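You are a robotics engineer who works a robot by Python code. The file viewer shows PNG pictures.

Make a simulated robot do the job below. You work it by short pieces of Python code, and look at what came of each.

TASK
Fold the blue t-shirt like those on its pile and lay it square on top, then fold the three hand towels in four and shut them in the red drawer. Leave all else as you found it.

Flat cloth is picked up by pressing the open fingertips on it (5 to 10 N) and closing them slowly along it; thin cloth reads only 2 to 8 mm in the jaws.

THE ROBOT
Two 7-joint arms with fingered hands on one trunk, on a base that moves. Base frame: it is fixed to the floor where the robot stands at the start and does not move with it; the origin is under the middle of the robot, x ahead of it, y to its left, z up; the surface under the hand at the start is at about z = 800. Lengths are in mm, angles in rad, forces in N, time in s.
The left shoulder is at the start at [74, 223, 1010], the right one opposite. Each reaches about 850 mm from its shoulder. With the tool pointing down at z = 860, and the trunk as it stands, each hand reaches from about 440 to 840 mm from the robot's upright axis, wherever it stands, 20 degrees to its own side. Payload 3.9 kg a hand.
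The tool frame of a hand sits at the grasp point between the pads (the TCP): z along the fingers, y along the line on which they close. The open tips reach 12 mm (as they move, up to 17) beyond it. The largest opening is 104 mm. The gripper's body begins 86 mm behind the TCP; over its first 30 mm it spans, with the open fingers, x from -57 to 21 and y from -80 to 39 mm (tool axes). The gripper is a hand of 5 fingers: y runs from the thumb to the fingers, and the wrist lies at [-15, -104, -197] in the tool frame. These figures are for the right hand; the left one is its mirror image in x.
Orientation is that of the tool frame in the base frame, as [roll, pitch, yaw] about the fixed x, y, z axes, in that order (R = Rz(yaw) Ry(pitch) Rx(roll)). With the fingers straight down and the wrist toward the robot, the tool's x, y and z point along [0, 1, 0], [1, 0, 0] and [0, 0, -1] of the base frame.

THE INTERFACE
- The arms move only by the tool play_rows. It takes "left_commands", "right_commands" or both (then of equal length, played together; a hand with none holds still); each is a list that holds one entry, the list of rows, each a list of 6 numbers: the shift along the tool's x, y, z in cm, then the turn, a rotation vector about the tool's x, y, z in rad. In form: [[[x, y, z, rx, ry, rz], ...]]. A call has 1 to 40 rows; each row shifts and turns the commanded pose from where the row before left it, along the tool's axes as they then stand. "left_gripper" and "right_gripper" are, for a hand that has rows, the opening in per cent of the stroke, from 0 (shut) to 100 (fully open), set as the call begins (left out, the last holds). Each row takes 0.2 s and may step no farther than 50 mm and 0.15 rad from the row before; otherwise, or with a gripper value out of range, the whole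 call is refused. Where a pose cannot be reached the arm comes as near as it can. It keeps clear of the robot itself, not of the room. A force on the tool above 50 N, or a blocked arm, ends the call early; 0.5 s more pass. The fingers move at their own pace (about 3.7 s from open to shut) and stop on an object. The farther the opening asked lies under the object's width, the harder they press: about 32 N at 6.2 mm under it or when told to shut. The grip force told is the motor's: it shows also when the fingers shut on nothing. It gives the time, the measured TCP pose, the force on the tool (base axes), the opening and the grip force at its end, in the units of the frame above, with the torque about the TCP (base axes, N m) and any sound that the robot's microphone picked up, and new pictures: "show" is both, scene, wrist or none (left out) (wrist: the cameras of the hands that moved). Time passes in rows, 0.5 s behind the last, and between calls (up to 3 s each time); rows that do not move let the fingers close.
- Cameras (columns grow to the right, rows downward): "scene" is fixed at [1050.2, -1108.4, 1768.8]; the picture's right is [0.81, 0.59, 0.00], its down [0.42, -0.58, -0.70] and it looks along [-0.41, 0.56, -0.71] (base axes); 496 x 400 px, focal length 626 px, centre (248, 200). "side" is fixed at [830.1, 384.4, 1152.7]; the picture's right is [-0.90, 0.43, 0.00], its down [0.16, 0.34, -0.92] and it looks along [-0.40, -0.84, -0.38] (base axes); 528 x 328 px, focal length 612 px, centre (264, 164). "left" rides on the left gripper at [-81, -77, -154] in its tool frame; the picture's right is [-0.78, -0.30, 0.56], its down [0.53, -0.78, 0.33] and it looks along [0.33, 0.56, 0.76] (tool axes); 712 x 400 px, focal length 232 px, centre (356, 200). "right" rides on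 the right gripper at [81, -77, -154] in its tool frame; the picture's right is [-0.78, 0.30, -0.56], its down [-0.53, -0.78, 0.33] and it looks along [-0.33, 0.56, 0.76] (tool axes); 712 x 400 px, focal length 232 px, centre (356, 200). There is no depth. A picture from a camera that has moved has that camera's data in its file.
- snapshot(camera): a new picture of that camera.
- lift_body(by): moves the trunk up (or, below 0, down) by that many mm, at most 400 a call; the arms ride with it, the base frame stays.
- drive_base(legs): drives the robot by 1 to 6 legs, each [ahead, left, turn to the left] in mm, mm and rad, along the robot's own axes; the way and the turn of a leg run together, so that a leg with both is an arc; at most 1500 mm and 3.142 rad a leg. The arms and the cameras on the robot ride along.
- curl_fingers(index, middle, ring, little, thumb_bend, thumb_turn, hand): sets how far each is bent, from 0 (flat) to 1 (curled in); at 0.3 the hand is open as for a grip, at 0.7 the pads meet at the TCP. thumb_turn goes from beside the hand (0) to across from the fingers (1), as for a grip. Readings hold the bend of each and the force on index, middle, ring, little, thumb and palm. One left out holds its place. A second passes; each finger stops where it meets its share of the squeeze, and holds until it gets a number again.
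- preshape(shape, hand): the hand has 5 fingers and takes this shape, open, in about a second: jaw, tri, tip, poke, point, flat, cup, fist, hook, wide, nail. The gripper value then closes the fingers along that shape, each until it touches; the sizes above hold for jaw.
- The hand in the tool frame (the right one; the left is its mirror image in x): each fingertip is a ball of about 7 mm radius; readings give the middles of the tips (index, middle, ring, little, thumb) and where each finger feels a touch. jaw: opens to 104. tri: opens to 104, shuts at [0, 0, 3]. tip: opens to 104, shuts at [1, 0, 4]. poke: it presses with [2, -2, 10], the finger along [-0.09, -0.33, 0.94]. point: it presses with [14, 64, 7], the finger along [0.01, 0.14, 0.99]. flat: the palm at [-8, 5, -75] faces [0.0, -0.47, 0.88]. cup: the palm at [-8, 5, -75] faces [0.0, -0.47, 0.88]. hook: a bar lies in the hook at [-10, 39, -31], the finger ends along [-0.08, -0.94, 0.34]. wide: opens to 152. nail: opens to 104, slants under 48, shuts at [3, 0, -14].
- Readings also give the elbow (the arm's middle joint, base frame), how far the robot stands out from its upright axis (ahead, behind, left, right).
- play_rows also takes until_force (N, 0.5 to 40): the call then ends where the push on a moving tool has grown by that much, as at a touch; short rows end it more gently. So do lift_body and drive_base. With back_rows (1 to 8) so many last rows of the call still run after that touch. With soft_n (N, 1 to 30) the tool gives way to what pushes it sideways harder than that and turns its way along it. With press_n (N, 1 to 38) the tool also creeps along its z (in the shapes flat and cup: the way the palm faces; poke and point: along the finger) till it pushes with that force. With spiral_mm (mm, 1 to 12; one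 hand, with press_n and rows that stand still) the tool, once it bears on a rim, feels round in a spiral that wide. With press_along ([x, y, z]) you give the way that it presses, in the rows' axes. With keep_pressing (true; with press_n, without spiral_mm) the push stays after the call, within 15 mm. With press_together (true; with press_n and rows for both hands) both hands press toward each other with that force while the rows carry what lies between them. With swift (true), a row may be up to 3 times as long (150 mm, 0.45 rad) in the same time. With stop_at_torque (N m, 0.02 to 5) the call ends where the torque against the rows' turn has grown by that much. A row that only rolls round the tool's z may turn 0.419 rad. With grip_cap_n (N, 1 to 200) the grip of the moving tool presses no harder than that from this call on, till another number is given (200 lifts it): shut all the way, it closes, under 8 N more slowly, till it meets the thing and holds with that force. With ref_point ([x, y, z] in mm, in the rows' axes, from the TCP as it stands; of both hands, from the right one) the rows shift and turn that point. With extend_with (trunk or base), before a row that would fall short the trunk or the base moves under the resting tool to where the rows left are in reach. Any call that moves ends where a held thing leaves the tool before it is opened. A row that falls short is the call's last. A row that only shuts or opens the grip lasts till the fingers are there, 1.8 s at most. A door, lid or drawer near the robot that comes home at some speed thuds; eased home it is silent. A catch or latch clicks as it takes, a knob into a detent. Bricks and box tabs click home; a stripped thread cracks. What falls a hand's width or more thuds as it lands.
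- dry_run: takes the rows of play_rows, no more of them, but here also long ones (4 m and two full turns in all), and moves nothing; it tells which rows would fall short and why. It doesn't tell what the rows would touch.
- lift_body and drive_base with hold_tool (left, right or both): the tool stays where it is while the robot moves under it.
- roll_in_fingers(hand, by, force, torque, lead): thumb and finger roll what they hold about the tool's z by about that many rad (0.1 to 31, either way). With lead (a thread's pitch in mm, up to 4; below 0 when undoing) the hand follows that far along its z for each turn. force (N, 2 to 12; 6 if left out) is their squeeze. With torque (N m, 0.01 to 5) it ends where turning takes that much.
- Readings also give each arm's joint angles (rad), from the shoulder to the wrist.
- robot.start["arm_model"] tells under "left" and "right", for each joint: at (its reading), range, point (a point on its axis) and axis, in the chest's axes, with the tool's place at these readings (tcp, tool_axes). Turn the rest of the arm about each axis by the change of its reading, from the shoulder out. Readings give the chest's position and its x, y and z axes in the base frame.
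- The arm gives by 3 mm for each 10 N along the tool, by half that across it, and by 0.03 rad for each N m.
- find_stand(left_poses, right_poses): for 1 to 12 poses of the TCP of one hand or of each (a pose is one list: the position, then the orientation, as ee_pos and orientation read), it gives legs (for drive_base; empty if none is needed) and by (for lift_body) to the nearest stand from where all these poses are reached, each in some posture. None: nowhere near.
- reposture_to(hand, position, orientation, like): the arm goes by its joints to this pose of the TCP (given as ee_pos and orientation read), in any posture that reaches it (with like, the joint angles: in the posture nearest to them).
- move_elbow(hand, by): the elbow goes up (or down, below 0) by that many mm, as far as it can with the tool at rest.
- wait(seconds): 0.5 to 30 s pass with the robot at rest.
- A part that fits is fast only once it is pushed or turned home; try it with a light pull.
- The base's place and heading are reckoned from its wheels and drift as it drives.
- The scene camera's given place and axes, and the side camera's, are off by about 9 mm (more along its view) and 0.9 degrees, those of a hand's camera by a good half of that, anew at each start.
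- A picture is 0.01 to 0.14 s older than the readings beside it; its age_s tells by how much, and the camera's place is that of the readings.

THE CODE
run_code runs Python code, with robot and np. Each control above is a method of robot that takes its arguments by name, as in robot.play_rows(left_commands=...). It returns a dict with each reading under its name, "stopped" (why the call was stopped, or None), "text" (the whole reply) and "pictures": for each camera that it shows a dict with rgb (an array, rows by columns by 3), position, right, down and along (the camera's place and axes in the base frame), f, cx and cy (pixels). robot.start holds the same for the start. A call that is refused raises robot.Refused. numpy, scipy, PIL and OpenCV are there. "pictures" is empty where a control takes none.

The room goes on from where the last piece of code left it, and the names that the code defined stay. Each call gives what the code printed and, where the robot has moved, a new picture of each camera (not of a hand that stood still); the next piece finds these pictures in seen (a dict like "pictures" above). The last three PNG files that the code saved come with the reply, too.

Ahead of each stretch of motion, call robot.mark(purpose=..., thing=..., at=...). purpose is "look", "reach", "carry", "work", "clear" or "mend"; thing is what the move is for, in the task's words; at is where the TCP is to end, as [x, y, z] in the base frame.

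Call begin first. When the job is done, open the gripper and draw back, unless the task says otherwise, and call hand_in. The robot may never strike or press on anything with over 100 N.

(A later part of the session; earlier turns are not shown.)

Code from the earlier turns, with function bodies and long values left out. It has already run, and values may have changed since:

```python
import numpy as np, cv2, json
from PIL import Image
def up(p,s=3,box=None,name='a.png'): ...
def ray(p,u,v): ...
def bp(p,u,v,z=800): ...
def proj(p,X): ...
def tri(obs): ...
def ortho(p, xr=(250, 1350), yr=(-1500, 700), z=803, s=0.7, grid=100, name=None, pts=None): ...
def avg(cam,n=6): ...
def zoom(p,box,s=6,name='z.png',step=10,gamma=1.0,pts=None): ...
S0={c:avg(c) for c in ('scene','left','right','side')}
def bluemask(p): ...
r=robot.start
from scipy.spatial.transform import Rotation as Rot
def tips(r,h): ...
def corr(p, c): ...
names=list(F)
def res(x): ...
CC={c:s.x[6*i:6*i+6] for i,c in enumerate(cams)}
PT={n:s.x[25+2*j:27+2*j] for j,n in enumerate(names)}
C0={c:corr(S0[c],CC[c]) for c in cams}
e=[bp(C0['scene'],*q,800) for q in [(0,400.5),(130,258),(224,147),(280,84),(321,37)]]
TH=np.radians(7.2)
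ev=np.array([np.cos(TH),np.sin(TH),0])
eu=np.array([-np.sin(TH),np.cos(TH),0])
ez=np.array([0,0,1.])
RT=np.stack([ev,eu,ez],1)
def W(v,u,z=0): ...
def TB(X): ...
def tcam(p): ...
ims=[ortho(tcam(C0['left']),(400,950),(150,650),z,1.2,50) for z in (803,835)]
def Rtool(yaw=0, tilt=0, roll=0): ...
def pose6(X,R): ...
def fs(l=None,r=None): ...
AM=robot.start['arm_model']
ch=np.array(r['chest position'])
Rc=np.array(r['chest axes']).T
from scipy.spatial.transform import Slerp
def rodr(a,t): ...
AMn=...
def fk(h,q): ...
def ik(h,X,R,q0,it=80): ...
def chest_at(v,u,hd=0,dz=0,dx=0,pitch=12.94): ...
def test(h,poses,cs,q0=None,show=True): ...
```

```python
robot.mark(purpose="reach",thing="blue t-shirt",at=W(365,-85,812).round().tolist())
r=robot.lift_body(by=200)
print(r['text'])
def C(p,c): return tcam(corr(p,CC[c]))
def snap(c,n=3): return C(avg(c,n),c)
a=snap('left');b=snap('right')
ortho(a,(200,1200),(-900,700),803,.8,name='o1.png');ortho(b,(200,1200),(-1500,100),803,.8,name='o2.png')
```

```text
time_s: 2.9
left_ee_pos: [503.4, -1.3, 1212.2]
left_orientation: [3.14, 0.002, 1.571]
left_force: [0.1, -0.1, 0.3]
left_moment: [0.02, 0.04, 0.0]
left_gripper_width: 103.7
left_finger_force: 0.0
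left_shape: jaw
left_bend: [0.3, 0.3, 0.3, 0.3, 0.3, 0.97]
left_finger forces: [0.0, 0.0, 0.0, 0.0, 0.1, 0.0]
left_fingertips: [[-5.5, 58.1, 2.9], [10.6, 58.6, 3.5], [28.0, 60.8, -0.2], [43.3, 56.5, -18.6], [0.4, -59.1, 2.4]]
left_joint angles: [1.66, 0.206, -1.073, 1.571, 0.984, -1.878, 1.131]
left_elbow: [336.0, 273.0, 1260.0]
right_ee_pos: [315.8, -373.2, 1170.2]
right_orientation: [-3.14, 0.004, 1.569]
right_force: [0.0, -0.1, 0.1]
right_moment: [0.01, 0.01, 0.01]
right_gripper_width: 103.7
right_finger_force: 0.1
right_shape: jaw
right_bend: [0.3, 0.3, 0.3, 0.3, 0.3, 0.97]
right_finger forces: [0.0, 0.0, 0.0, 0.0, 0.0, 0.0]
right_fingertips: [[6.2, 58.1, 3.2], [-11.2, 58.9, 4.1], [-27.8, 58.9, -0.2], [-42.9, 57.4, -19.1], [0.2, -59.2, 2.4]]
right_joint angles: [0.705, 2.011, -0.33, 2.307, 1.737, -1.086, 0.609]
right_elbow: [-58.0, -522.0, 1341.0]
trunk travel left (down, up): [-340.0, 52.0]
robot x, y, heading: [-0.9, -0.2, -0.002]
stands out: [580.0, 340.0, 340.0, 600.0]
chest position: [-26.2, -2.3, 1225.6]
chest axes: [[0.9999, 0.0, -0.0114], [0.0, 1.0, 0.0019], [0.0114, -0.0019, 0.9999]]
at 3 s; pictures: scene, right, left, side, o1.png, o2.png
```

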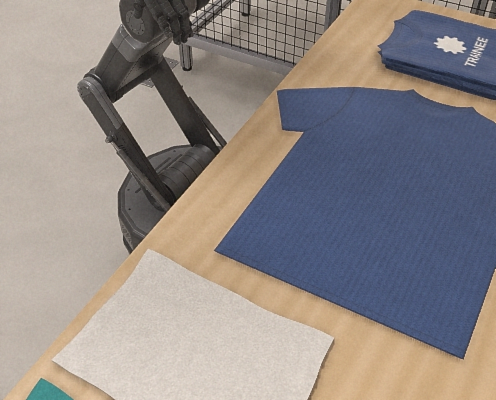

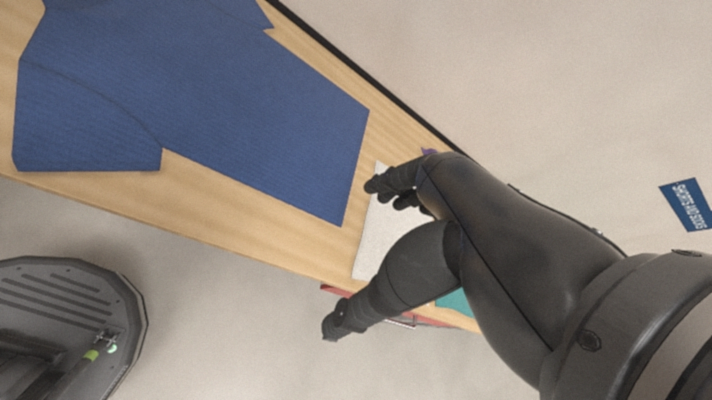

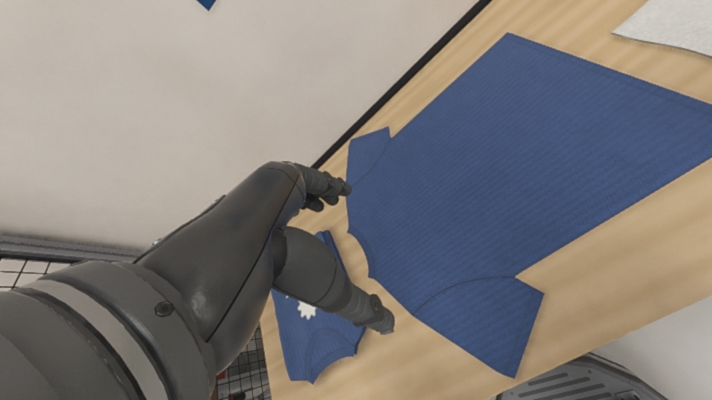

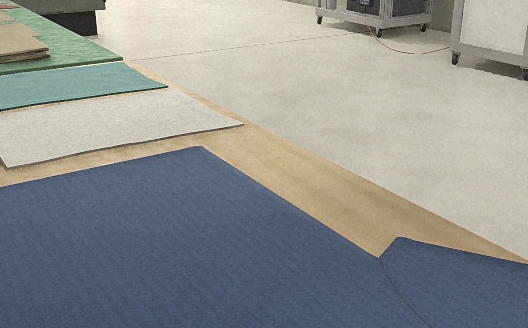

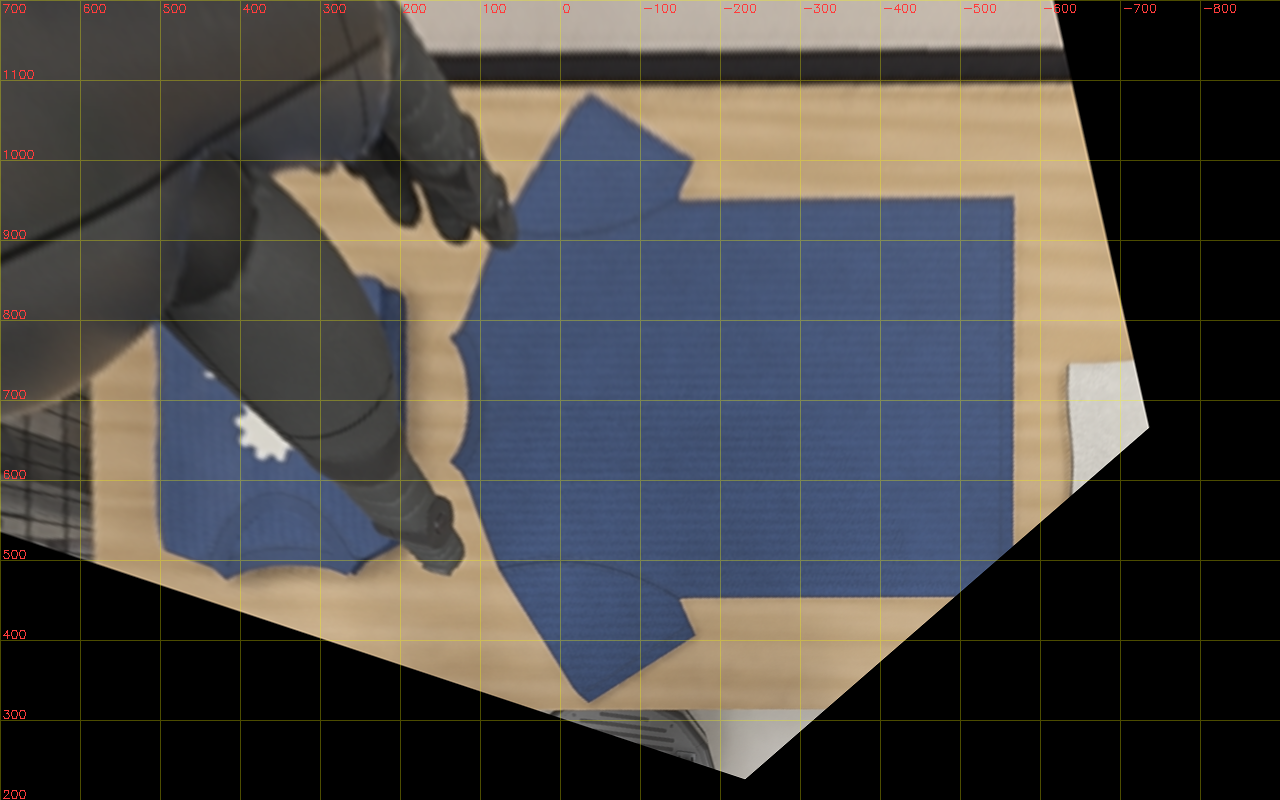

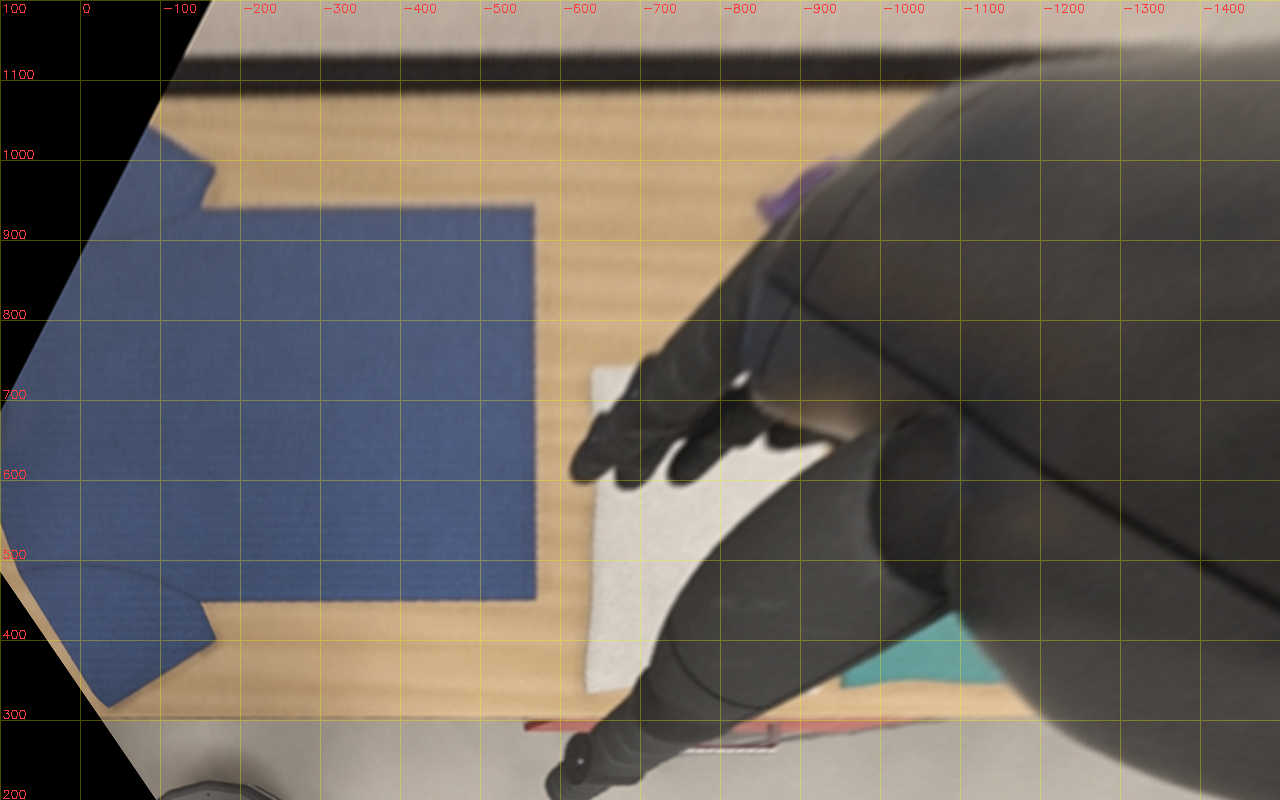

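```python
S1={'left':a,'right':b}
zoom(S0['right'],(340,250,500,350),8,'z1.png',gamma=.7)
zoom(b,(300,260,500,350),6,'z2.png',gamma=.7)
p0=tcam(C0['right'])
print(tri([(p0,356.5,284),(b,320.5,287)]))
for uv in [(357,283),(357,272),(397,322),(431,305),(432,321),(470,333)]:
    o=p0['position'];d=ray(p0,*uv);print(uv,[(o+d*(v-o[0])/d[0]).round() for v in (280,311,330)])
QL=np.array([1.3,0.8,-1.2,1.8,0.8,-1.0,0.8]);
# mirror test
q=np.array(r['left_joint angles']);print(fk('left',q)[0],fk('right',q)[0],fk('right',q)[1].round(2))
for v0,u0 in [(100,-330),(130,-350),(150,-380),(176,-400)]:
    print(v0,u0);cs=chest_at(v0,u0,0,207.5,-61.7,.65)
    test('left',[(W(v,-90,z),Rtool()) for v,z in [(400,950),(385,812),(450,930),(565,1000),(770,830)]],cs,QL)
    test('right',[(W(v,-545,z),Rtool()) for v,z in [(480,900),(480,812),(565,900),(660,830)]],cs,QL)
```

```text
(array([ 322.22790097, -642.89773541,  611.78811882]), [array([-0. , -0.5]), array([-0. ,  0.4])])
(357, 283) [array([ 280., -529.,  795.]), array([ 311., -610.,  665.]), array([ 330., -660.,  586.])]
(357, 272) [array([ 280., -489.,  853.]), array([ 311., -555.,  746.]), array([ 330., -596.,  680.])]
(397, 322) [array([ 280., -911.,  478.]), array([  311., -1141.,   226.]), array([  330., -1283.,    71.])]
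(431, 305) [array([ 280., -672.,  823.]), array([ 311., -809.,  705.]), array([ 330., -893.,  633.])]
(432, 321) [array([ 280., -839.,  684.]), array([  311., -1042.,   511.]), array([  330., -1166.,   406.])]
(470, 333) [array([ 280., -988.,  689.]), array([  311., -1249.,   518.]), array([  330., -1408.,   413.])]
[529.05644986   2.31203034  -6.07403632] [ 5.29061943e+02  2.33319692e-01 -6.04564547e+00] [[ 0.    1.    0.01]
 [ 1.   -0.    0.  ]
 [ 0.    0.01 -1.  ]]
100 -330
   left (33, np.float64(0.06), [0.45, 1.2, -0.72, 2.48, 0.66, -1.4, 1.1], [185.0, 194.0, 1112.0])
   left (0, np.float64(0.0), [0.09, 1.13, -0.91, 2.37, 0.04, -1.17, 1.29], [138.0, 185.0, 1073.0])
   left (0, np.float64(0.0), [0.45, 1.13, -0.75, 2.45, 0.54, -1.41, 1.1], [192.0, 184.0, 1092.0])
   left (0, np.float64(0.0), [0.81, 0.89, -0.71, 2.1, 0.75, -1.55, 0.84], [280.0, 141.0, 1086.0])
   left (0, np.float64(0.0), [0.97, 0.39, -0.87, 0.88, 0.63, -0.9, 0.4], [374.0, 3.0, 1058.0])
   right (0, np.float64(0.0), [0.93, 1.09, -1.35, 2.31, 0.49, -1.29, 1.31], [250.0, -834.0, 1128.0])
   right (0, np.float64(0.0), [0.78, 1.02, -1.44, 2.13, 0.26, -1.14, 1.39], [246.0, -821.0, 1093.0])
   right (0, np.float64(0.0), [1.04, 0.96, -1.34, 2.02, 0.61, -1.2, 1.16], [290.0, -809.0, 1125.0])
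   right (0, np.float64(0.0), [1.03, 0.73, -1.37, 1.52, 0.62, -0.96, 1.01], [334.0, -756.0, 1094.0])
130 -350
   left (50, np.float64(0.09), [0.32, 1.41, -0.65, 2.48, 0.72, -1.16, 1.11], [179.0, 196.0, 1168.0])
   left (0, np.float64(0.0), [-0.05, 1.25, -0.88, 2.42, -0.04, -1.09, 1.39], [150.0, 180.0, 1107.0])
   left (10, np.float64(0.02), [0.25, 1.24, -0.59, 2.48, 0.56, -1.31, 1.09], [189.0, 180.0, 1114.0])
   left (0, np.float64(0.0), [0.68, 0.97, -0.58, 2.2, 0.78, -1.55, 0.83], [278.0, 138.0, 1084.0])
   left (0, np.float64(0.0), [0.86, 0.48, -0.78, 1.09, 0.59, -0.97, 0.42], [376.0, 13.0, 1039.0])
   right (0, np.float64(0.0), [0.9, 1.06, -1.38, 2.4, 0.42, -1.39, 1.39], [284.0, -848.0, 1118.0])
   right (0, np.float64(0.0), [0.75, 1.0, -1.48, 2.22, 0.18, -1.23, 1.46], [276.0, -836.0, 1084.0])
   right (0, np.float64(0.0), [1.01, 0.95, -1.35, 2.13, 0.56, -1.28, 1.25], [319.0, -827.0, 1119.0])
   right (0, np.float64(0.0), [1.0, 0.75, -1.38, 1.65, 0.55, -1.03, 1.11], [357.0, -780.0, 1090.0])
150 -380
   left (52, np.float64(0.11), [0.18, 1.75, -0.71, 2.48, 0.66, -0.76, 1.25], [171.0, 169.0, 1272.0])
   left (0, np.float64(0.0), [-0.01, 1.42, -1.02, 2.43, -0.15, -0.98, 1.58], [173.0, 166.0, 1159.0])
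   left (17, np.float64(0.03), [0.21, 1.5, -0.65, 2.48, 0.58, -1.05, 1.2], [186.0, 170.0, 1193.0])
   left (0, np.float64(0.0), [0.6, 1.13, -0.53, 2.25, 0.86, -1.45, 0.83], [261.0, 136.0, 1110.0])
   left (0, np.float64(0.0), [0.8, 0.57, -0.76, 1.18, 0.63, -0.98, 0.41], [375.0, 10.0, 1036.0])
   right (0, np.float64(0.0), [0.89, 0.96, -1.42, 2.45, 0.36, -1.53, 1.46], [324.0, -859.0, 1099.0])
   right (0, np.float64(0.0), [0.74, 0.92, -1.52, 2.26, 0.13, -1.35, 1.51], [308.0, -850.0, 1067.0])
   right (0, np.float64(0.0), [1.0, 0.88, -1.37, 2.19, 0.51, -1.38, 1.33], [352.0, -843.0, 1108.0])
   right (0, np.float64(0.0), [0.99, 0.71, -1.4, 1.72, 0.49, -1.11, 1.19], [381.0, -802.0, 1083.0])
176 -400
   left (56, np.float64(0.12), [-0.05, 2.06, -0.77, 2.48, 0.12, -0.43, 1.83], [212.0, 121.0, 1365.0])
   left (0, np.float64(0.0), [-0.19, 1.53, -0.96, 2.44, -0.3, -0.92, 1.73], [195.0, 151.0, 1192.0])
   left (25, np.float64(0.05), [-0.15, 1.81, -0.48, 2.48, 0.43, -0.75, 1.48], [218.0, 145.0, 1288.0])
   left (0, np.float64(0.0), [-0.56, 1.93, 0.31, 2.32, 0.93, -0.85, 1.27], [271.0, 129.0, 1317.0])
   left (74, np.float64(0.03), [-1.12, 2.54, 0.28, 1.6, 0.55, -0.24, 1.97], [445.0, 7.0, 1323.0])
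   right (7, np.float64(0.01), [0.86, 0.87, -1.44, 2.48, 0.31, -1.64, 1.5], [361.0, -859.0, 1078.0])
   right (0, np.float64(0.0), [0.71, 0.86, -1.56, 2.31, 0.06, -1.45, 1.55], [336.0, -858.0, 1051.0])
   right (0, np.float64(0.0), [0.97, 0.84, -1.38, 2.26, 0.45, -1.48, 1.38], [382.0, -853.0, 1095.0])
   right (0, np.float64(0.0), [0.95, 0.7, -1.4, 1.81, 0.44, -1.19, 1.26], [404.0, -818.0, 1074.0])
at 3 s; pictures: z1.png, z2.png
```

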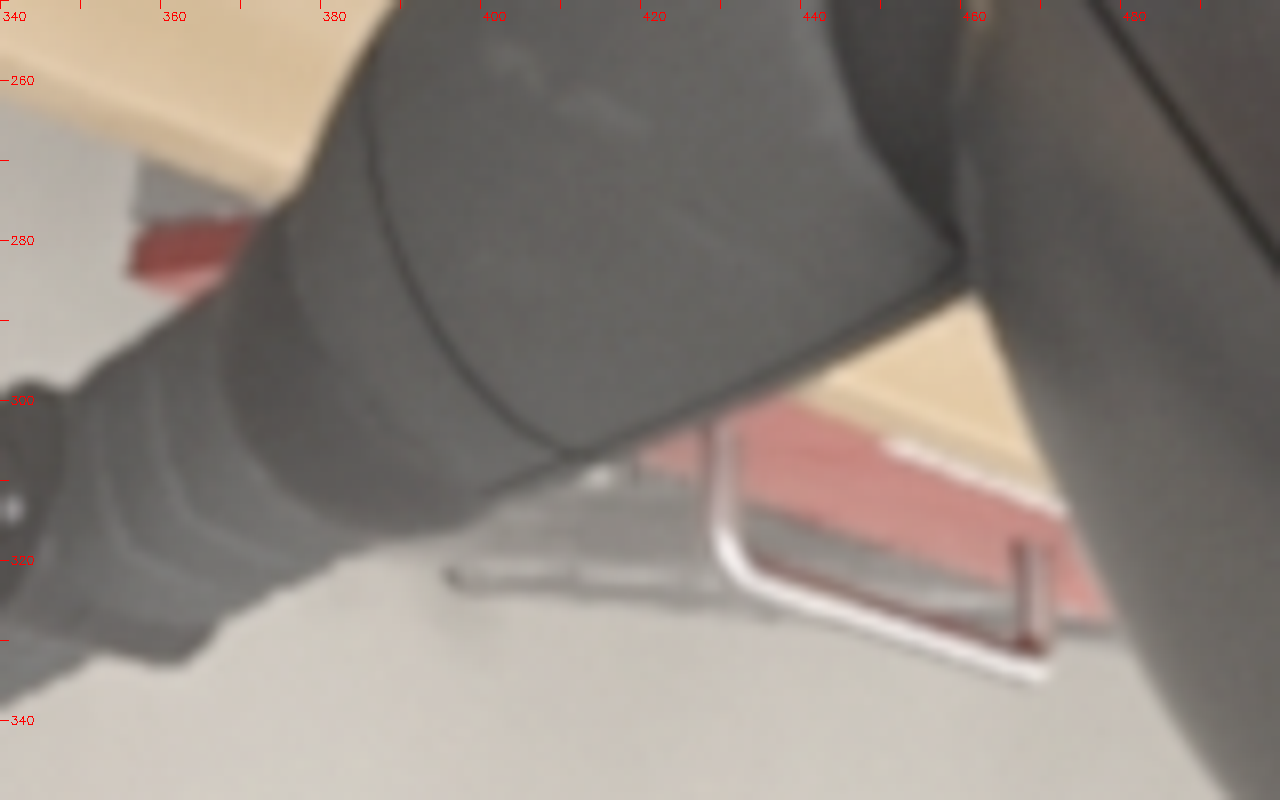

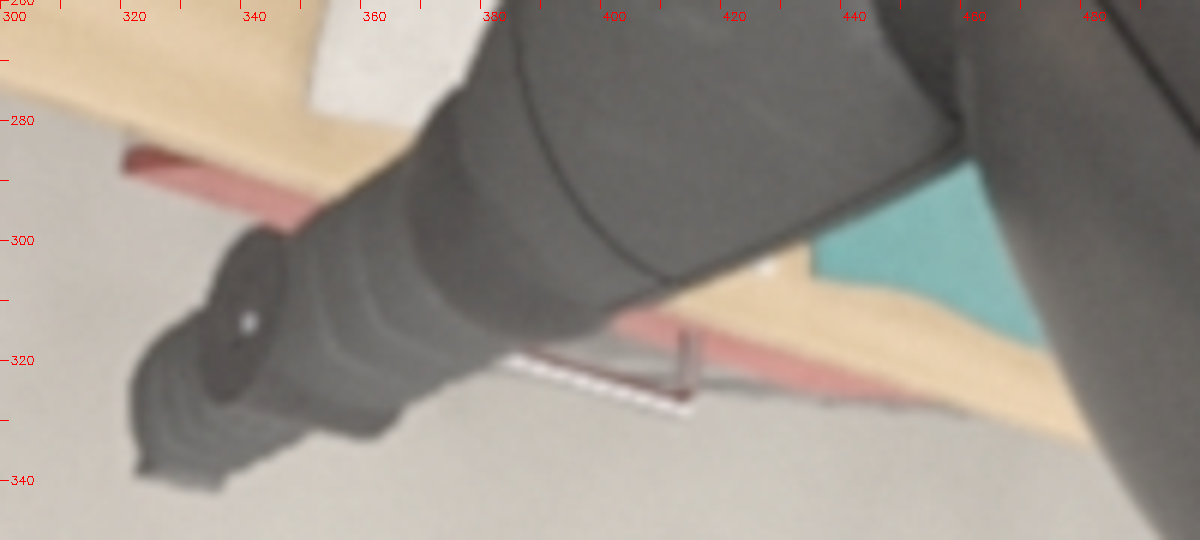

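```python
def leg_to(r,v,u,hd=0):
    x,y,h=r['robot x, y, heading'];T_=W(v,u)[:2]-[x,y];th=TH+np.radians(hd)-h
    d=np.array([[np.cos(h),np.sin(h)],[-np.sin(h),np.cos(h)]])@T_
    if abs(th)>1e-4:
        V=np.array([[np.sin(th),-(1-np.cos(th))],[1-np.cos(th),np.sin(th)]])/th;d=np.linalg.solve(V,d)
    return [float(d[0]),float(d[1]),float(th)]
def st(r,hs=('left','right')):
    print('t',r['time_s'],'stopped',r['stopped'],'base',TB(r['robot x, y, heading'][:2])[:2].round(),round(np.degrees(r['robot x, y, heading'][2]-TH),1),'chest',TB(r['chest position']).round())
    for h in hs:
        print(' ',h,'tcp',TB(r[h+'_ee_pos']).round(1),'F',TB(r[h+'_force']).round(1),'w',r[h+'_gripper_width'],'g',r[h+'_finger_force'],'ff',r[h+'_finger forces'],'q',np.round(r[h+'_joint angles'],2).tolist(),'elb',TB(r[h+'_elbow']).round())
    for l in r['text'].split('\n'):
        if not any(l.startswith(k) for k in ('left_','right_','time_s','trunk','robot x','stands','chest')): print('  >',l)
robot.mark(purpose="reach",thing="blue t-shirt",at=W(385,-90,812).round().tolist())
r=robot.drive_base(legs=[leg_to(r,90,-340)]);st(r)
a=snap('left');b=snap('right')
ortho(a,(200,1200),(-1000,600),803,.8,name='o1.png');ortho(b,(200,1200),(-1500,100),803,.8,name='o2.png')
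```

```text
t 6.0 stopped None base [ 100. -342.] 0.0 chest [  71. -344. 1226.]
  left tcp [ 601.3 -340.7 1213.4] F [ 0.4 -0.2  0.1] w 103.7 g 0.2 ff [0.0, 0.1, 0.0, 0.0, 0.0, 0.0] q [1.66, 0.21, -1.07, 1.57, 0.99, -1.88, 1.13] elb [ 433.  -68. 1261.]
  right tcp [ 414.  -713.4 1170.9] F [-0.4  0.3  0.1] w 103.7 g 0.2 ff [0.1, 0.0, 0.0, 0.1, 0.0, 0.0] q [0.7, 2.01, -0.33, 2.3, 1.74, -1.09, 0.61] elb [  42. -864. 1341.]
at 6 s; pictures: scene, right, left, side, o1.png, o2.png
```

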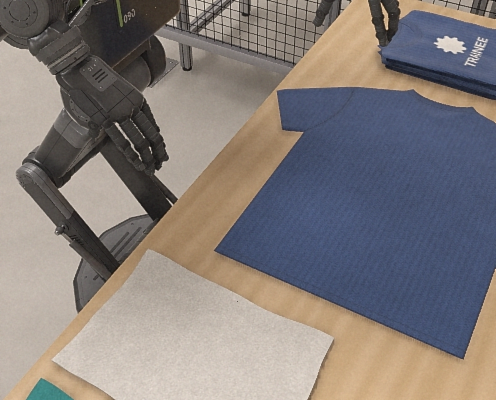

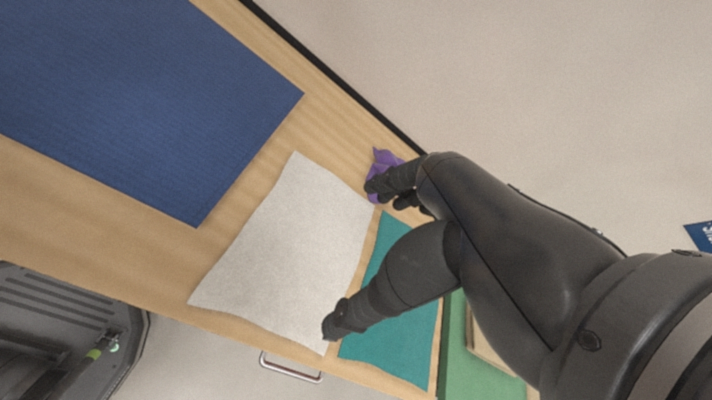

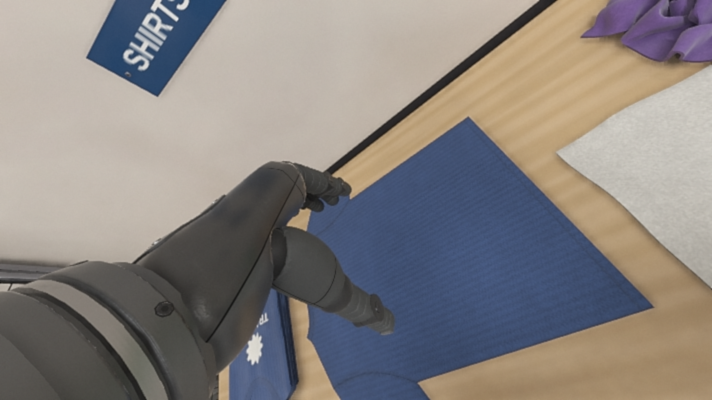

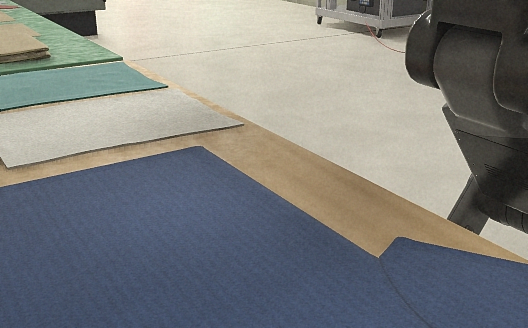

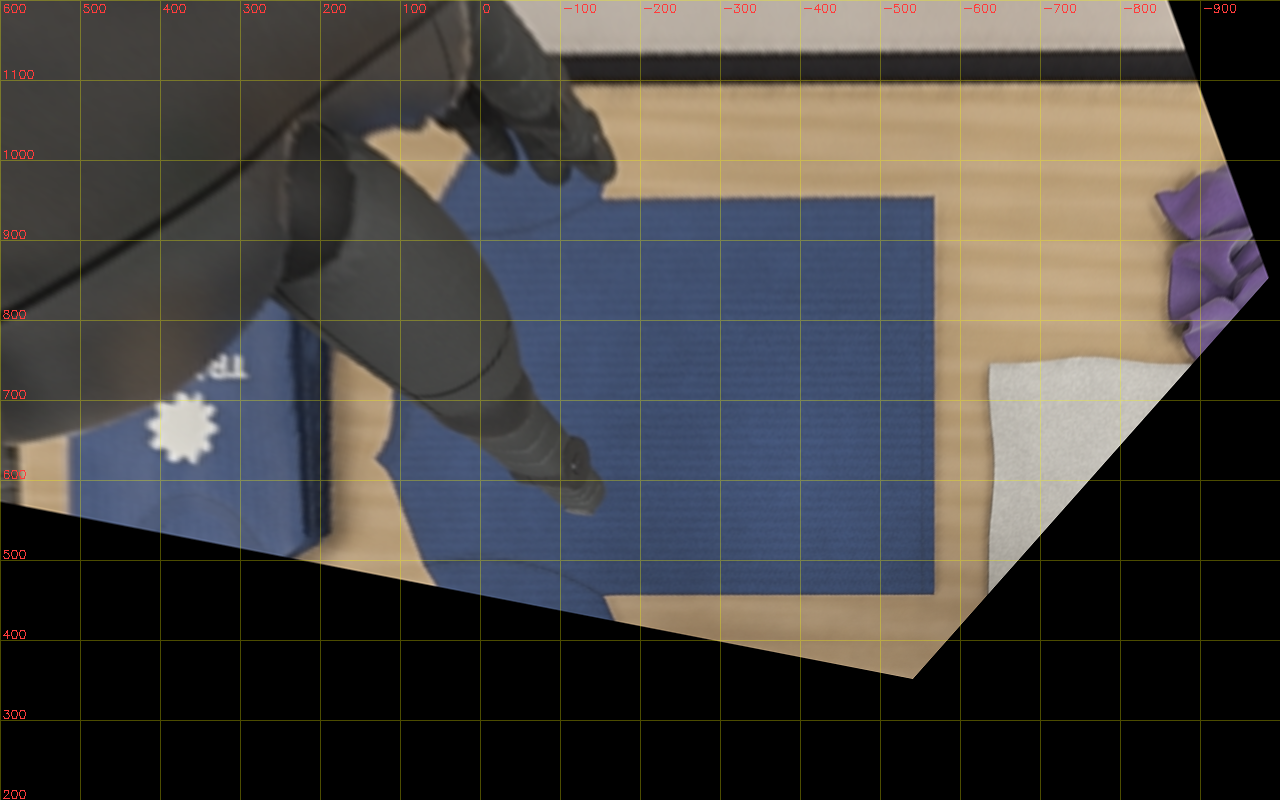

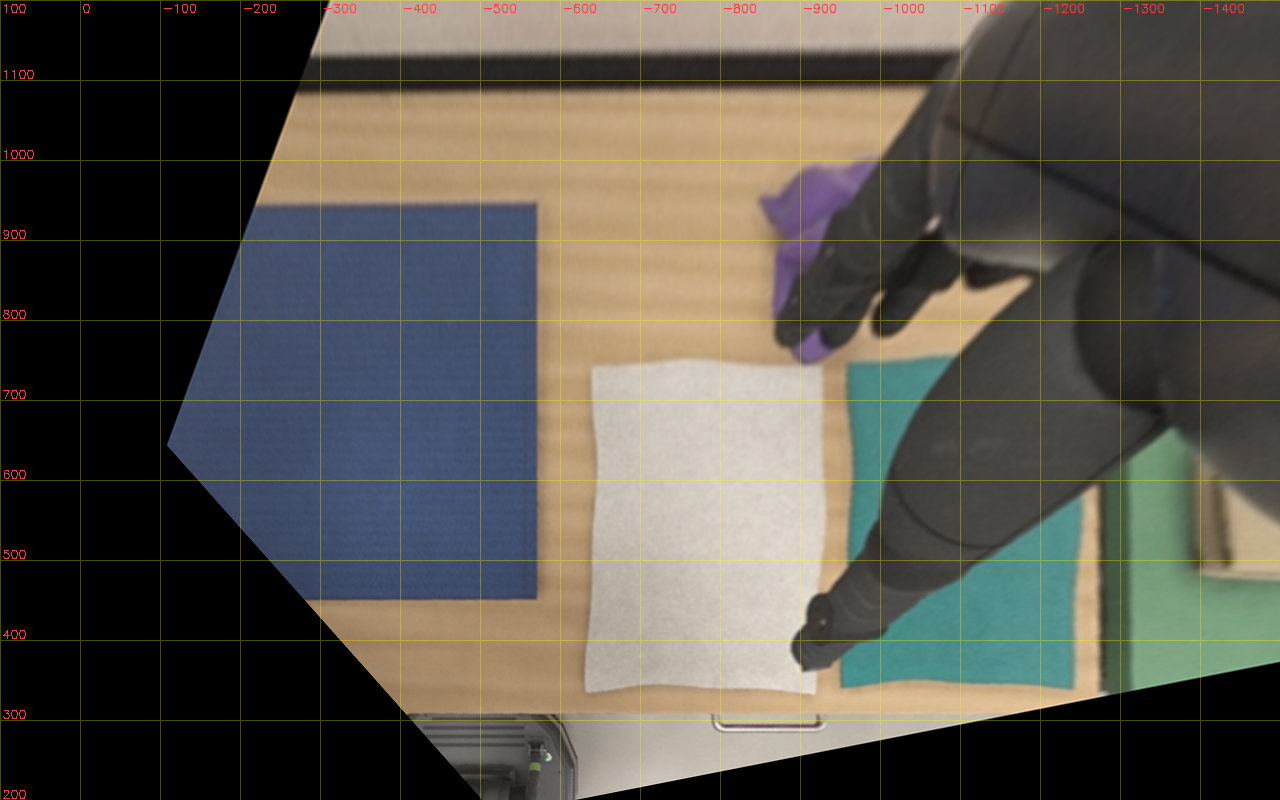

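```python
from scipy.interpolate import CubicSpline, PchipInterpolator
def cur(h,rr=None):
    rr=rr or r
    return TB(rr[h+'_ee_pos']),Rot.from_euler('xyz',rr[h+'_orientation']).as_matrix()
def spline(p0,wps,n=None,step=38,ang=0.12,ease=True):
    # wps: list of (Xtable,Rbase); returns dense sampler and its length in rows
    Xs=np.array([p0[0]]+[np.array(w[0],float) for w in wps]);Rs=Rot.from_matrix([p0[1]]+[w[1] for w in wps])
    d=np.maximum(np.linalg.norm(np.diff(Xs,axis=0),axis=1)/step,(Rs[:-1].inv()*Rs[1:]).magnitude()/ang)+1e-3
    return Xs,Rs,d
def plan(paths,step=38,ang=0.12,n=None,start=None):
    # paths: {hand:[(X,R),...]} with equally many waypoints, timed together
    S={h:spline((start or {}).get(h) or cur(h),w,step=step,ang=ang) for h,w in paths.items()}
    d=np.max([s[2] for s in S.values()],0);t=np.r_[0,np.cumsum(d)]
    N=n or max(1,int(np.ceil(t[-1]*1.12)));out={}
    x=np.arange(1,N+1)/N;x=0.7*x+0.3*(x*x*(3-2*x));tt=np.clip(x*t[-1],0,t[-1])
    for h,(Xs,Rs,_) in S.items():
        f=PchipInterpolator(t,Xs) if len(t)>2 else (lambda s:Xs[0]+np.outer(s/t[-1],Xs[1]-Xs[0]))
        out[h]=[(Xs[0],Rs[0].as_matrix())]+list(zip(f(tt),Slerp(t,Rs)(tt).as_matrix()))
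    return out
def torows(ps):
    rows=[]
    for (X0,R0),(X1,R1) in zip(ps[:-1],ps[1:]):
        rows.append([float(a) for a in np.r_[R0.T@(RT@(np.array(X1)-X0))/10,Rot.from_matrix(R0.T@R1).as_rotvec()]])
    return rows
def cmds(pl,hold=0): return {h+'_commands':[torows(ps)+[[0.]*6]*hold] for h,ps in pl.items()}
def dry(paths,**k):
    pl=plan(paths,**k);q=robot.dry_run(**cmds(pl));print(len(list(pl.values())[0])-1,'rows:',q['text']);return q
def play(pl,grip=None,hold=0,**kw):
    global r
    c=cmds(pl,hold)
    if grip is not None:
        for h in pl:
            g=grip.get(h) if isinstance(grip,dict) else grip
            if g is not None: c[h+'_gripper']=g
    r=robot.play_rows(**c,**kw);st(r,list(pl));return r
def go(paths,grip=None,step=38,ang=.12,n=None,hold=0,**kw):
    return play(plan(paths,step,ang,n),grip,hold,**kw)
def V(*a): return np.array(a,float)
dL=V(np.cos(np.radians(32)),np.sin(np.radians(32)),0)
pL=V(360,-98,0)+dL*34      # thumb 6 mm inside the cuff
pR=V(455+34,-546,0)
paths={'left':[(V(500,-170,1030),Rtool(15)),(pL+V(10,0,900),Rtool(32)),(pL+V(0,0,850),Rtool(32))],
       'right':[(V(470,-600,1000),Rtool()),(pR+V(0,0,900),Rtool()),(pR+V(0,0,850),Rtool())]}
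dry(paths);print(pL,pR)
```

```text
16 rows: left hand would fall short: row 12, 13 (row 12: joint 4 at its end (1 is at the shoulder); short by 12.0 mm and 0.017 rad; another posture of the arm reaches the last pose; with extend_with the robot looks for a place from which the rows are in reach)
left fingertips at the last pose, as now bent (base frame): [[444.0, 3.0, 848.0], [434.0, 16.0, 847.0], [424.0, 30.0, 851.0], [412.0, 40.0, 870.0], [350.0, -67.0, 849.0]]
right fingertips at the last pose, as now bent (base frame): [[610.0, -466.0, 848.0], [613.0, -483.0, 847.0], [615.0, -500.0, 851.0], [615.0, -515.0, 870.0], [495.0, -487.0, 849.0]]
[388.83363527 -79.98274502   0.        ] [ 489. -546.    0.]
at 6 s; pictures: scene, side
```

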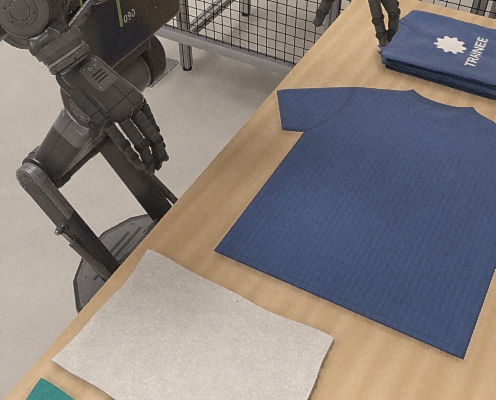

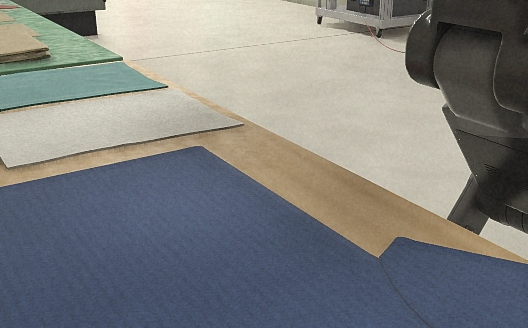

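```python
paths={'left':[(V(540,-190,1030),Rtool(10)),(pL+V(45,-5,895),Rtool(28)),(pL+V(0,0,842),Rtool(32))],
       'right':[(V(480,-610,1010),Rtool()),(pR+V(0,0,895),Rtool()),(pR+V(0,0,842),Rtool())]}
dry(paths)
print(Rtool(0,0,20)[:,2]@RT)
for sg in (1,):
  p2={'left':paths['left']+[(V(407,-68,815),Rtool(32)),(V(455,-68,890),Rtool(20,0,5*sg)),(V(565,-68,960),Rtool(0,0,15*sg)),(V(670,-68,905),Rtool(-20,0,25*sg)),(V(720,-68,835),Rtool(-32,0,30*sg))],
    'right':paths['right']+[(V(510,-546,815),Rtool()),(V(525,-546,845),Rtool(0,0,5*sg)),(V(565,-546,868),Rtool(0,0,15*sg)),(V(605,-546,850),Rtool(0,0,25*sg)),(V(620,-546,830),Rtool(0,0,30*sg))]}
  dry(p2,step=49,ang=.149)
```

```text
16 rows: every row is in reach
left fingertips at the last pose, as now bent (base frame): [[444.0, 3.0, 840.0], [434.0, 16.0, 839.0], [424.0, 30.0, 843.0], [412.0, 40.0, 862.0], [350.0, -67.0, 841.0]]
right fingertips at the last pose, as now bent (base frame): [[610.0, -466.0, 840.0], [613.0, -483.0, 839.0], [615.0, -500.0, 843.0], [615.0, -515.0, 862.0], [494.0, -487.0, 841.0]]
[-3.42020143e-01  1.00440487e-17 -9.39692621e-01]
23 rows: left hand would fall short: row 23 (row 23: the arm is stretched; short by 20.0 mm and 0.052 rad; the last pose is in reach with the trunk moved by -50.0 mm; with extend_with the robot looks for a place from which the rows are in reach)
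left fingertips at the last pose, as now bent (base frame): [[764.0, -2.0, 804.0], [772.0, 13.0, 802.0], [781.0, 27.0, 805.0], [794.0, 38.0, 823.0], [675.0, 45.0, 863.0]]
right fingertips at the last pose, as now bent (base frame): [[730.0, -451.0, 799.0], [733.0, -467.0, 798.0], [737.0, -484.0, 801.0], [747.0, -498.0, 819.0], [631.0, -469.0, 859.0]]
at 6 s; pictures: scene, side
```

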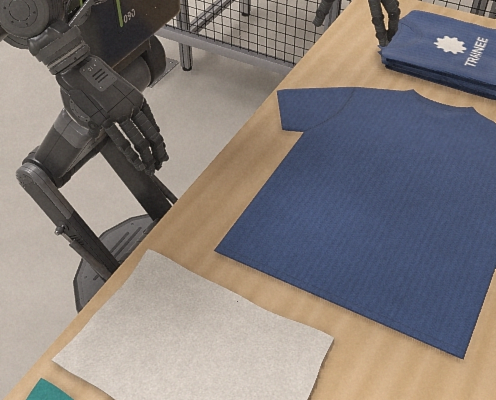

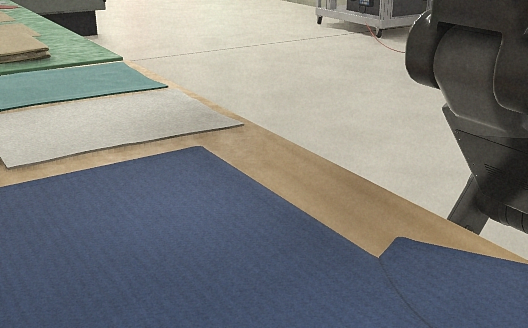

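```python
robot.mark(purpose="reach",thing="blue t-shirt",at=W(*(pL+V(0,0,842))).round().tolist())
go(paths,grip=42)
def ttips(h,rr=None): return TB(tips(rr or r,h))
print(ttips('left').round(),ttips('right').round(),r['left_fingertips'])
def look(hs=('left','right'),z=803,half=150,s=2.5,name='o1.png',n=2):
    ims=[];out={}
    for h in hs:
        p=snap(h,n);X=cur(h)[0];t=ttips(h);out[h]=p
        ims.append(ortho(p,(int(X[0])-half,int(X[0])+half),(int(X[1])-half,int(X[1])+half),z,s,50,pts=t))
    Image.fromarray(np.hstack(ims)).save(name);return out
_=look()
```

```text
t 10.7 stopped None base [ 100. -342.] 0.0 chest [  71. -341. 1226.]
  left tcp [389.5 -78.8 843.2] F [ 0.2 -0.4  0.2] w 43.5 g 0.1 ff [0.0, 0.0, 0.0, 0.0, 0.1, 0.0] q [0.8, 1.1, -1.58, 2.42, 0.2, -1.65, 1.98] elb [ 227.  166. 1109.]
  right tcp [ 488.4 -545.1  843.7] F [-0.3 -0.1  0. ] w 43.5 g 0.1 ff [0.0, 0.0, 0.0, 0.0, 0.0, 0.0] q [0.35, 0.84, -0.79, 2.17, 0.3, -1.34, 0.99] elb [ 201. -800. 1016.]
  > left joints allow a turn about the tool's z of: [1.222, -0.873]
  > right joints allow a turn about the tool's z of: [0.873, -4.189]
[[418. -69. 840.]
 [409. -54. 839.]
 [400. -41. 843.]
 [393. -27. 855.]
 [364. -95. 841.]] [[ 517. -539.  839.]
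 [ 517. -556.  839.]
 [ 519. -572.  844.]
 [ 521. -588.  856.]
 [ 459. -545.  841.]] [[-6.9, 29.4, 3.5], [10.8, 29.6, 4.4], [26.7, 29.3, 0.2], [42.0, 30.7, -11.6], [-0.1, -30.2, 2.7]]
at 11 s; pictures: scene, right, left, side, o1.png
```

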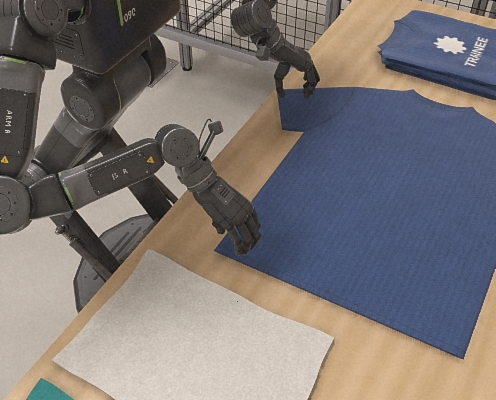

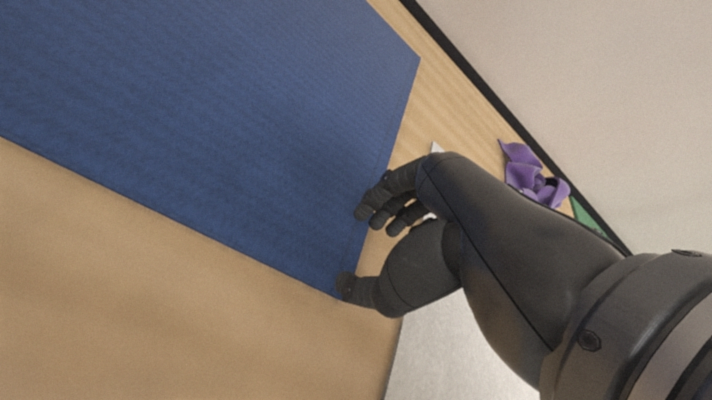

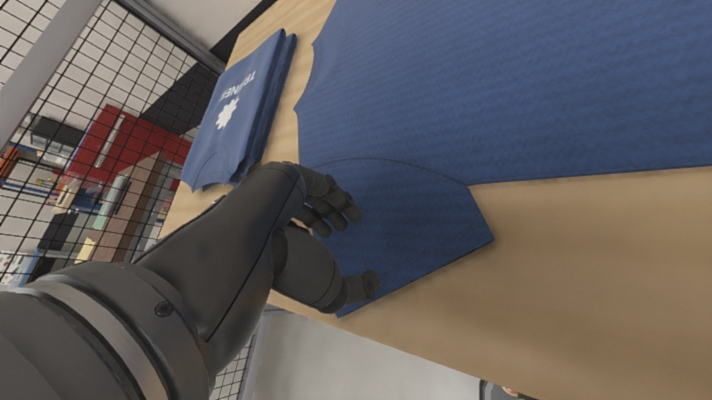

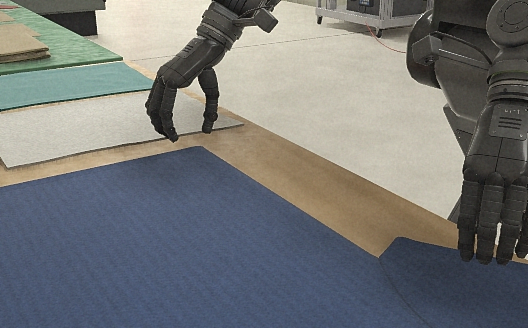

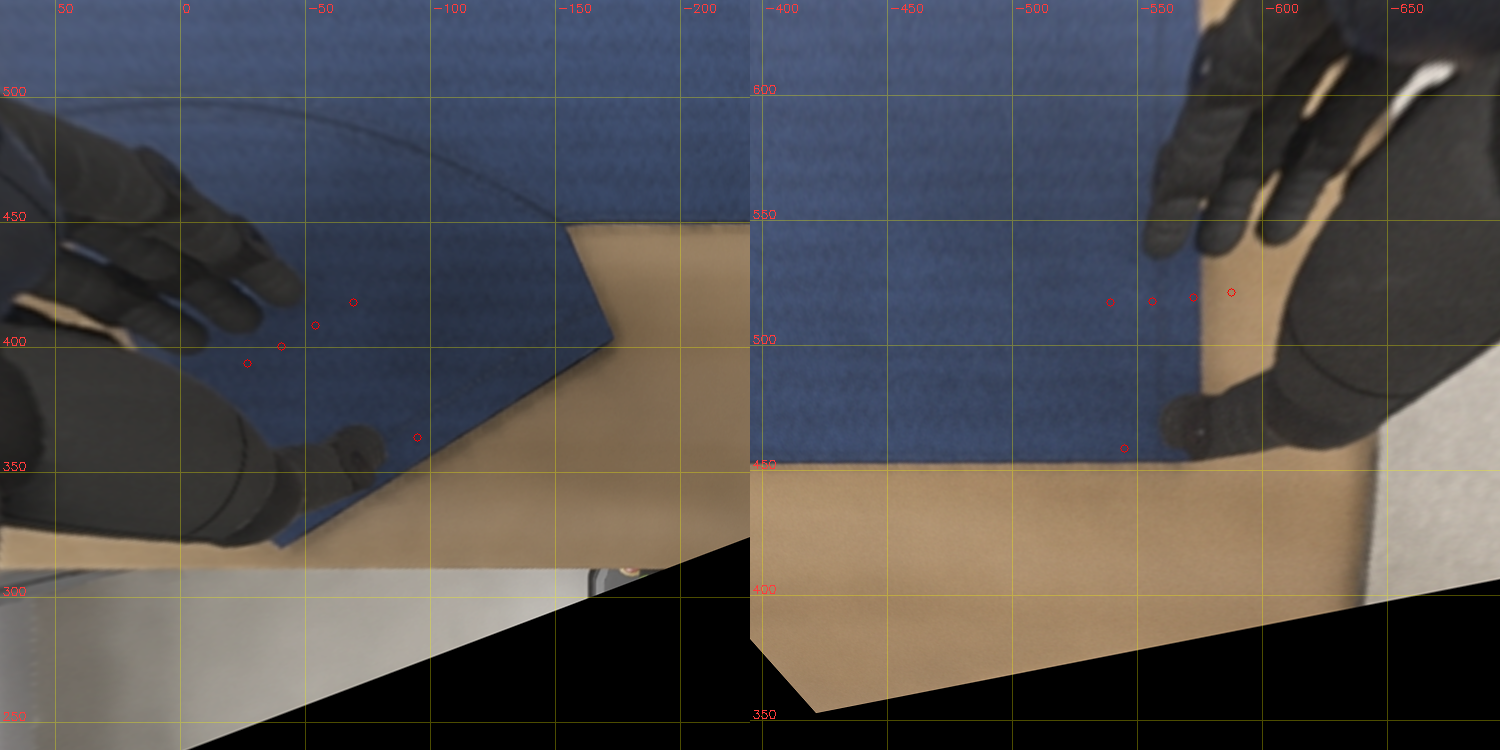

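```python
pR=V(489,-551,0)
robot.mark(purpose="reach",thing="blue t-shirt",at=W(*(pL+V(0,0,813))).round().tolist())
go({'left':[(pL+V(0,0,826),Rtool(32))],'right':[(pR+V(0,0,826),Rtool())]},n=2,hold=9,press_n=7)
print(ttips('left').round(1),ttips('right').round(1))
```

```text
t 13.4 stopped None base [ 100. -342.] 0.0 chest [  69. -341. 1226.]
  left tcp [388.3 -80.2 813.1] F [0.5 0.5 6.1] w 43.9 g 0.0 ff [0.0, 0.0, 0.0, 0.0, 0.0, 0.0] q [0.74, 1.07, -1.6, 2.35, 0.12, -1.6, 2.02] elb [ 225.  160. 1095.]
  right tcp [ 490.  -550.5  813.1] F [-0.7 -1.   6.8] w 43.7 g 0.1 ff [0.1, 0.1, 0.1, 0.0, 0.1, 0.1] q [0.29, 0.84, -0.81, 2.1, 0.23, -1.23, 1.0] elb [ 189. -798. 1009.]
  > left joints allow a turn about the tool's z of: [1.222, -1.047]
  > right joints allow a turn about the tool's z of: [1.571, -4.014]
[[416.9 -70.3 809.8]
 [407.6 -55.3 808.7]
 [398.8 -42.  812.8]
 [391.7 -28.2 824.4]
 [362.9 -96.4 810.3]] [[ 518.6 -544.7  809.4]
 [ 517.5 -561.5  809.6]
 [ 520.3 -577.8  813.9]
 [ 522.3 -593.1  825.4]
 [ 460.2 -550.2  809.6]]
at 13 s; pictures: scene, right, left, side
```

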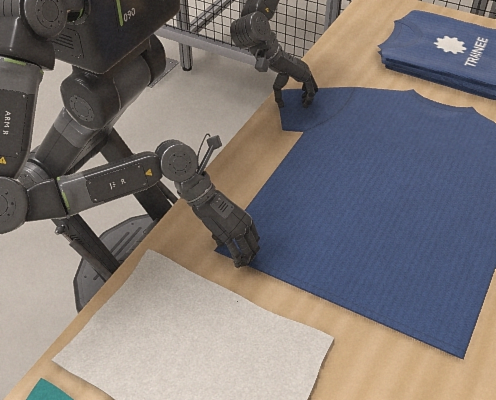

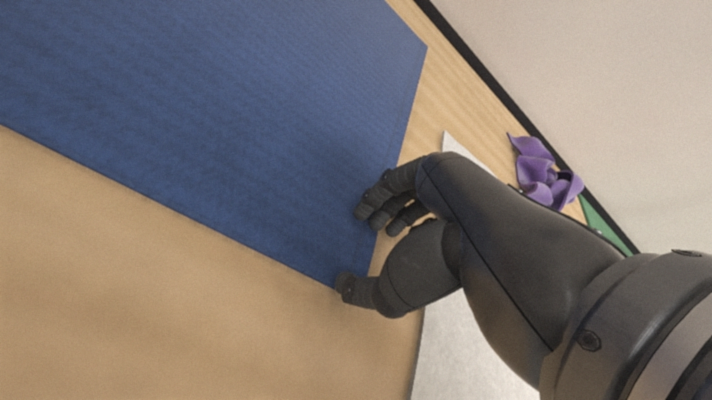

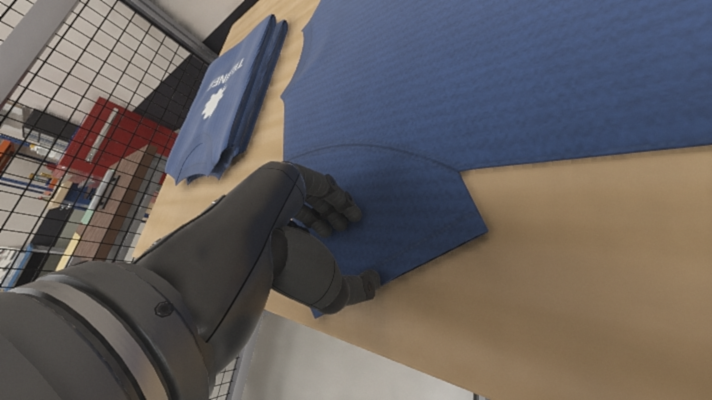

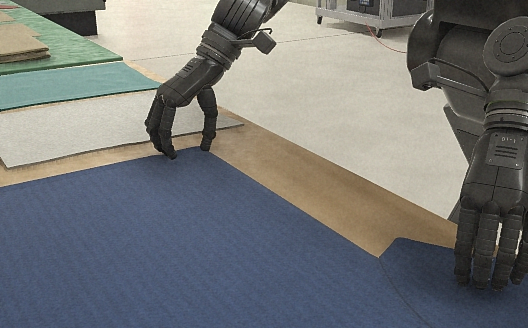

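```python
robot.mark(purpose="reach",thing="blue t-shirt",at=W(*(pL+dL*20+V(0,0,813))).round().tolist())
rows=[[0,0.25,0,0,0,0]]*8+[[0]*6]*4
r=robot.play_rows(left_commands=[rows],right_commands=[rows],left_gripper=0,right_gripper=0,press_n=7);st(r)
print(ttips('left').round(1),ttips('right').round(1))
def hz(hs=('left','right'),box=None,name='z1.png',s=4,g=.65):
    ims=[]
    for h in hs:
        p=avg(h,2);ims.append(zoom(p,box or (266,150,446,330),s,None,gamma=g))
    Image.fromarray(np.hstack(ims)).save(name)
hz()
zoom(avg('side',2),(100,80,300,200),6,'z2.png',gamma=.65);zoom(avg('scene',2),(190,60,350,290),5,'z3.png',gamma=.65)
```

```text
t 16.3 stopped None base [ 100. -342.] 0.0 chest [  70. -341. 1226.]
  left tcp [405.5 -68.8 813.8] F [0.3 0.3 6.1] w 0.0 g 32.5 ff [0.0, 0.0, 0.1, 0.1, 0.0, 0.0] q [0.76, 1.1, -1.57, 2.31, 0.16, -1.54, 1.98] elb [ 223.  164. 1103.]
  right tcp [ 509.5 -549.3  813.6] F [-0.1  0.6  6.7] w 0.0 g 32.3 ff [0.1, 0.0, 0.0, 0.0, 0.0, 0.1] q [0.34, 0.81, -0.8, 2.04, 0.26, -1.22, 0.96] elb [ 201. -791. 1007.]
  > left joints allow a turn about the tool's z of: [1.222, -1.047]
  > right joints allow a turn about the tool's z of: [1.571, -4.014]
[[413.  -72.1 808.8]
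 [405.8 -59.9 808.1]
 [390.3 -46.1 812.6]
 [385.  -32.4 825.1]
 [398.8 -72.2 810.4]] [[ 513.7 -543.5  809.9]
 [ 513.2 -561.7  809.1]
 [ 508.1 -577.5  812.4]
 [ 511.  -592.5  825.3]
 [ 501.3 -550.4  809.2]]
at 18 s; pictures: scene, right, left, side, z1.png, z2.png, z3.png
```

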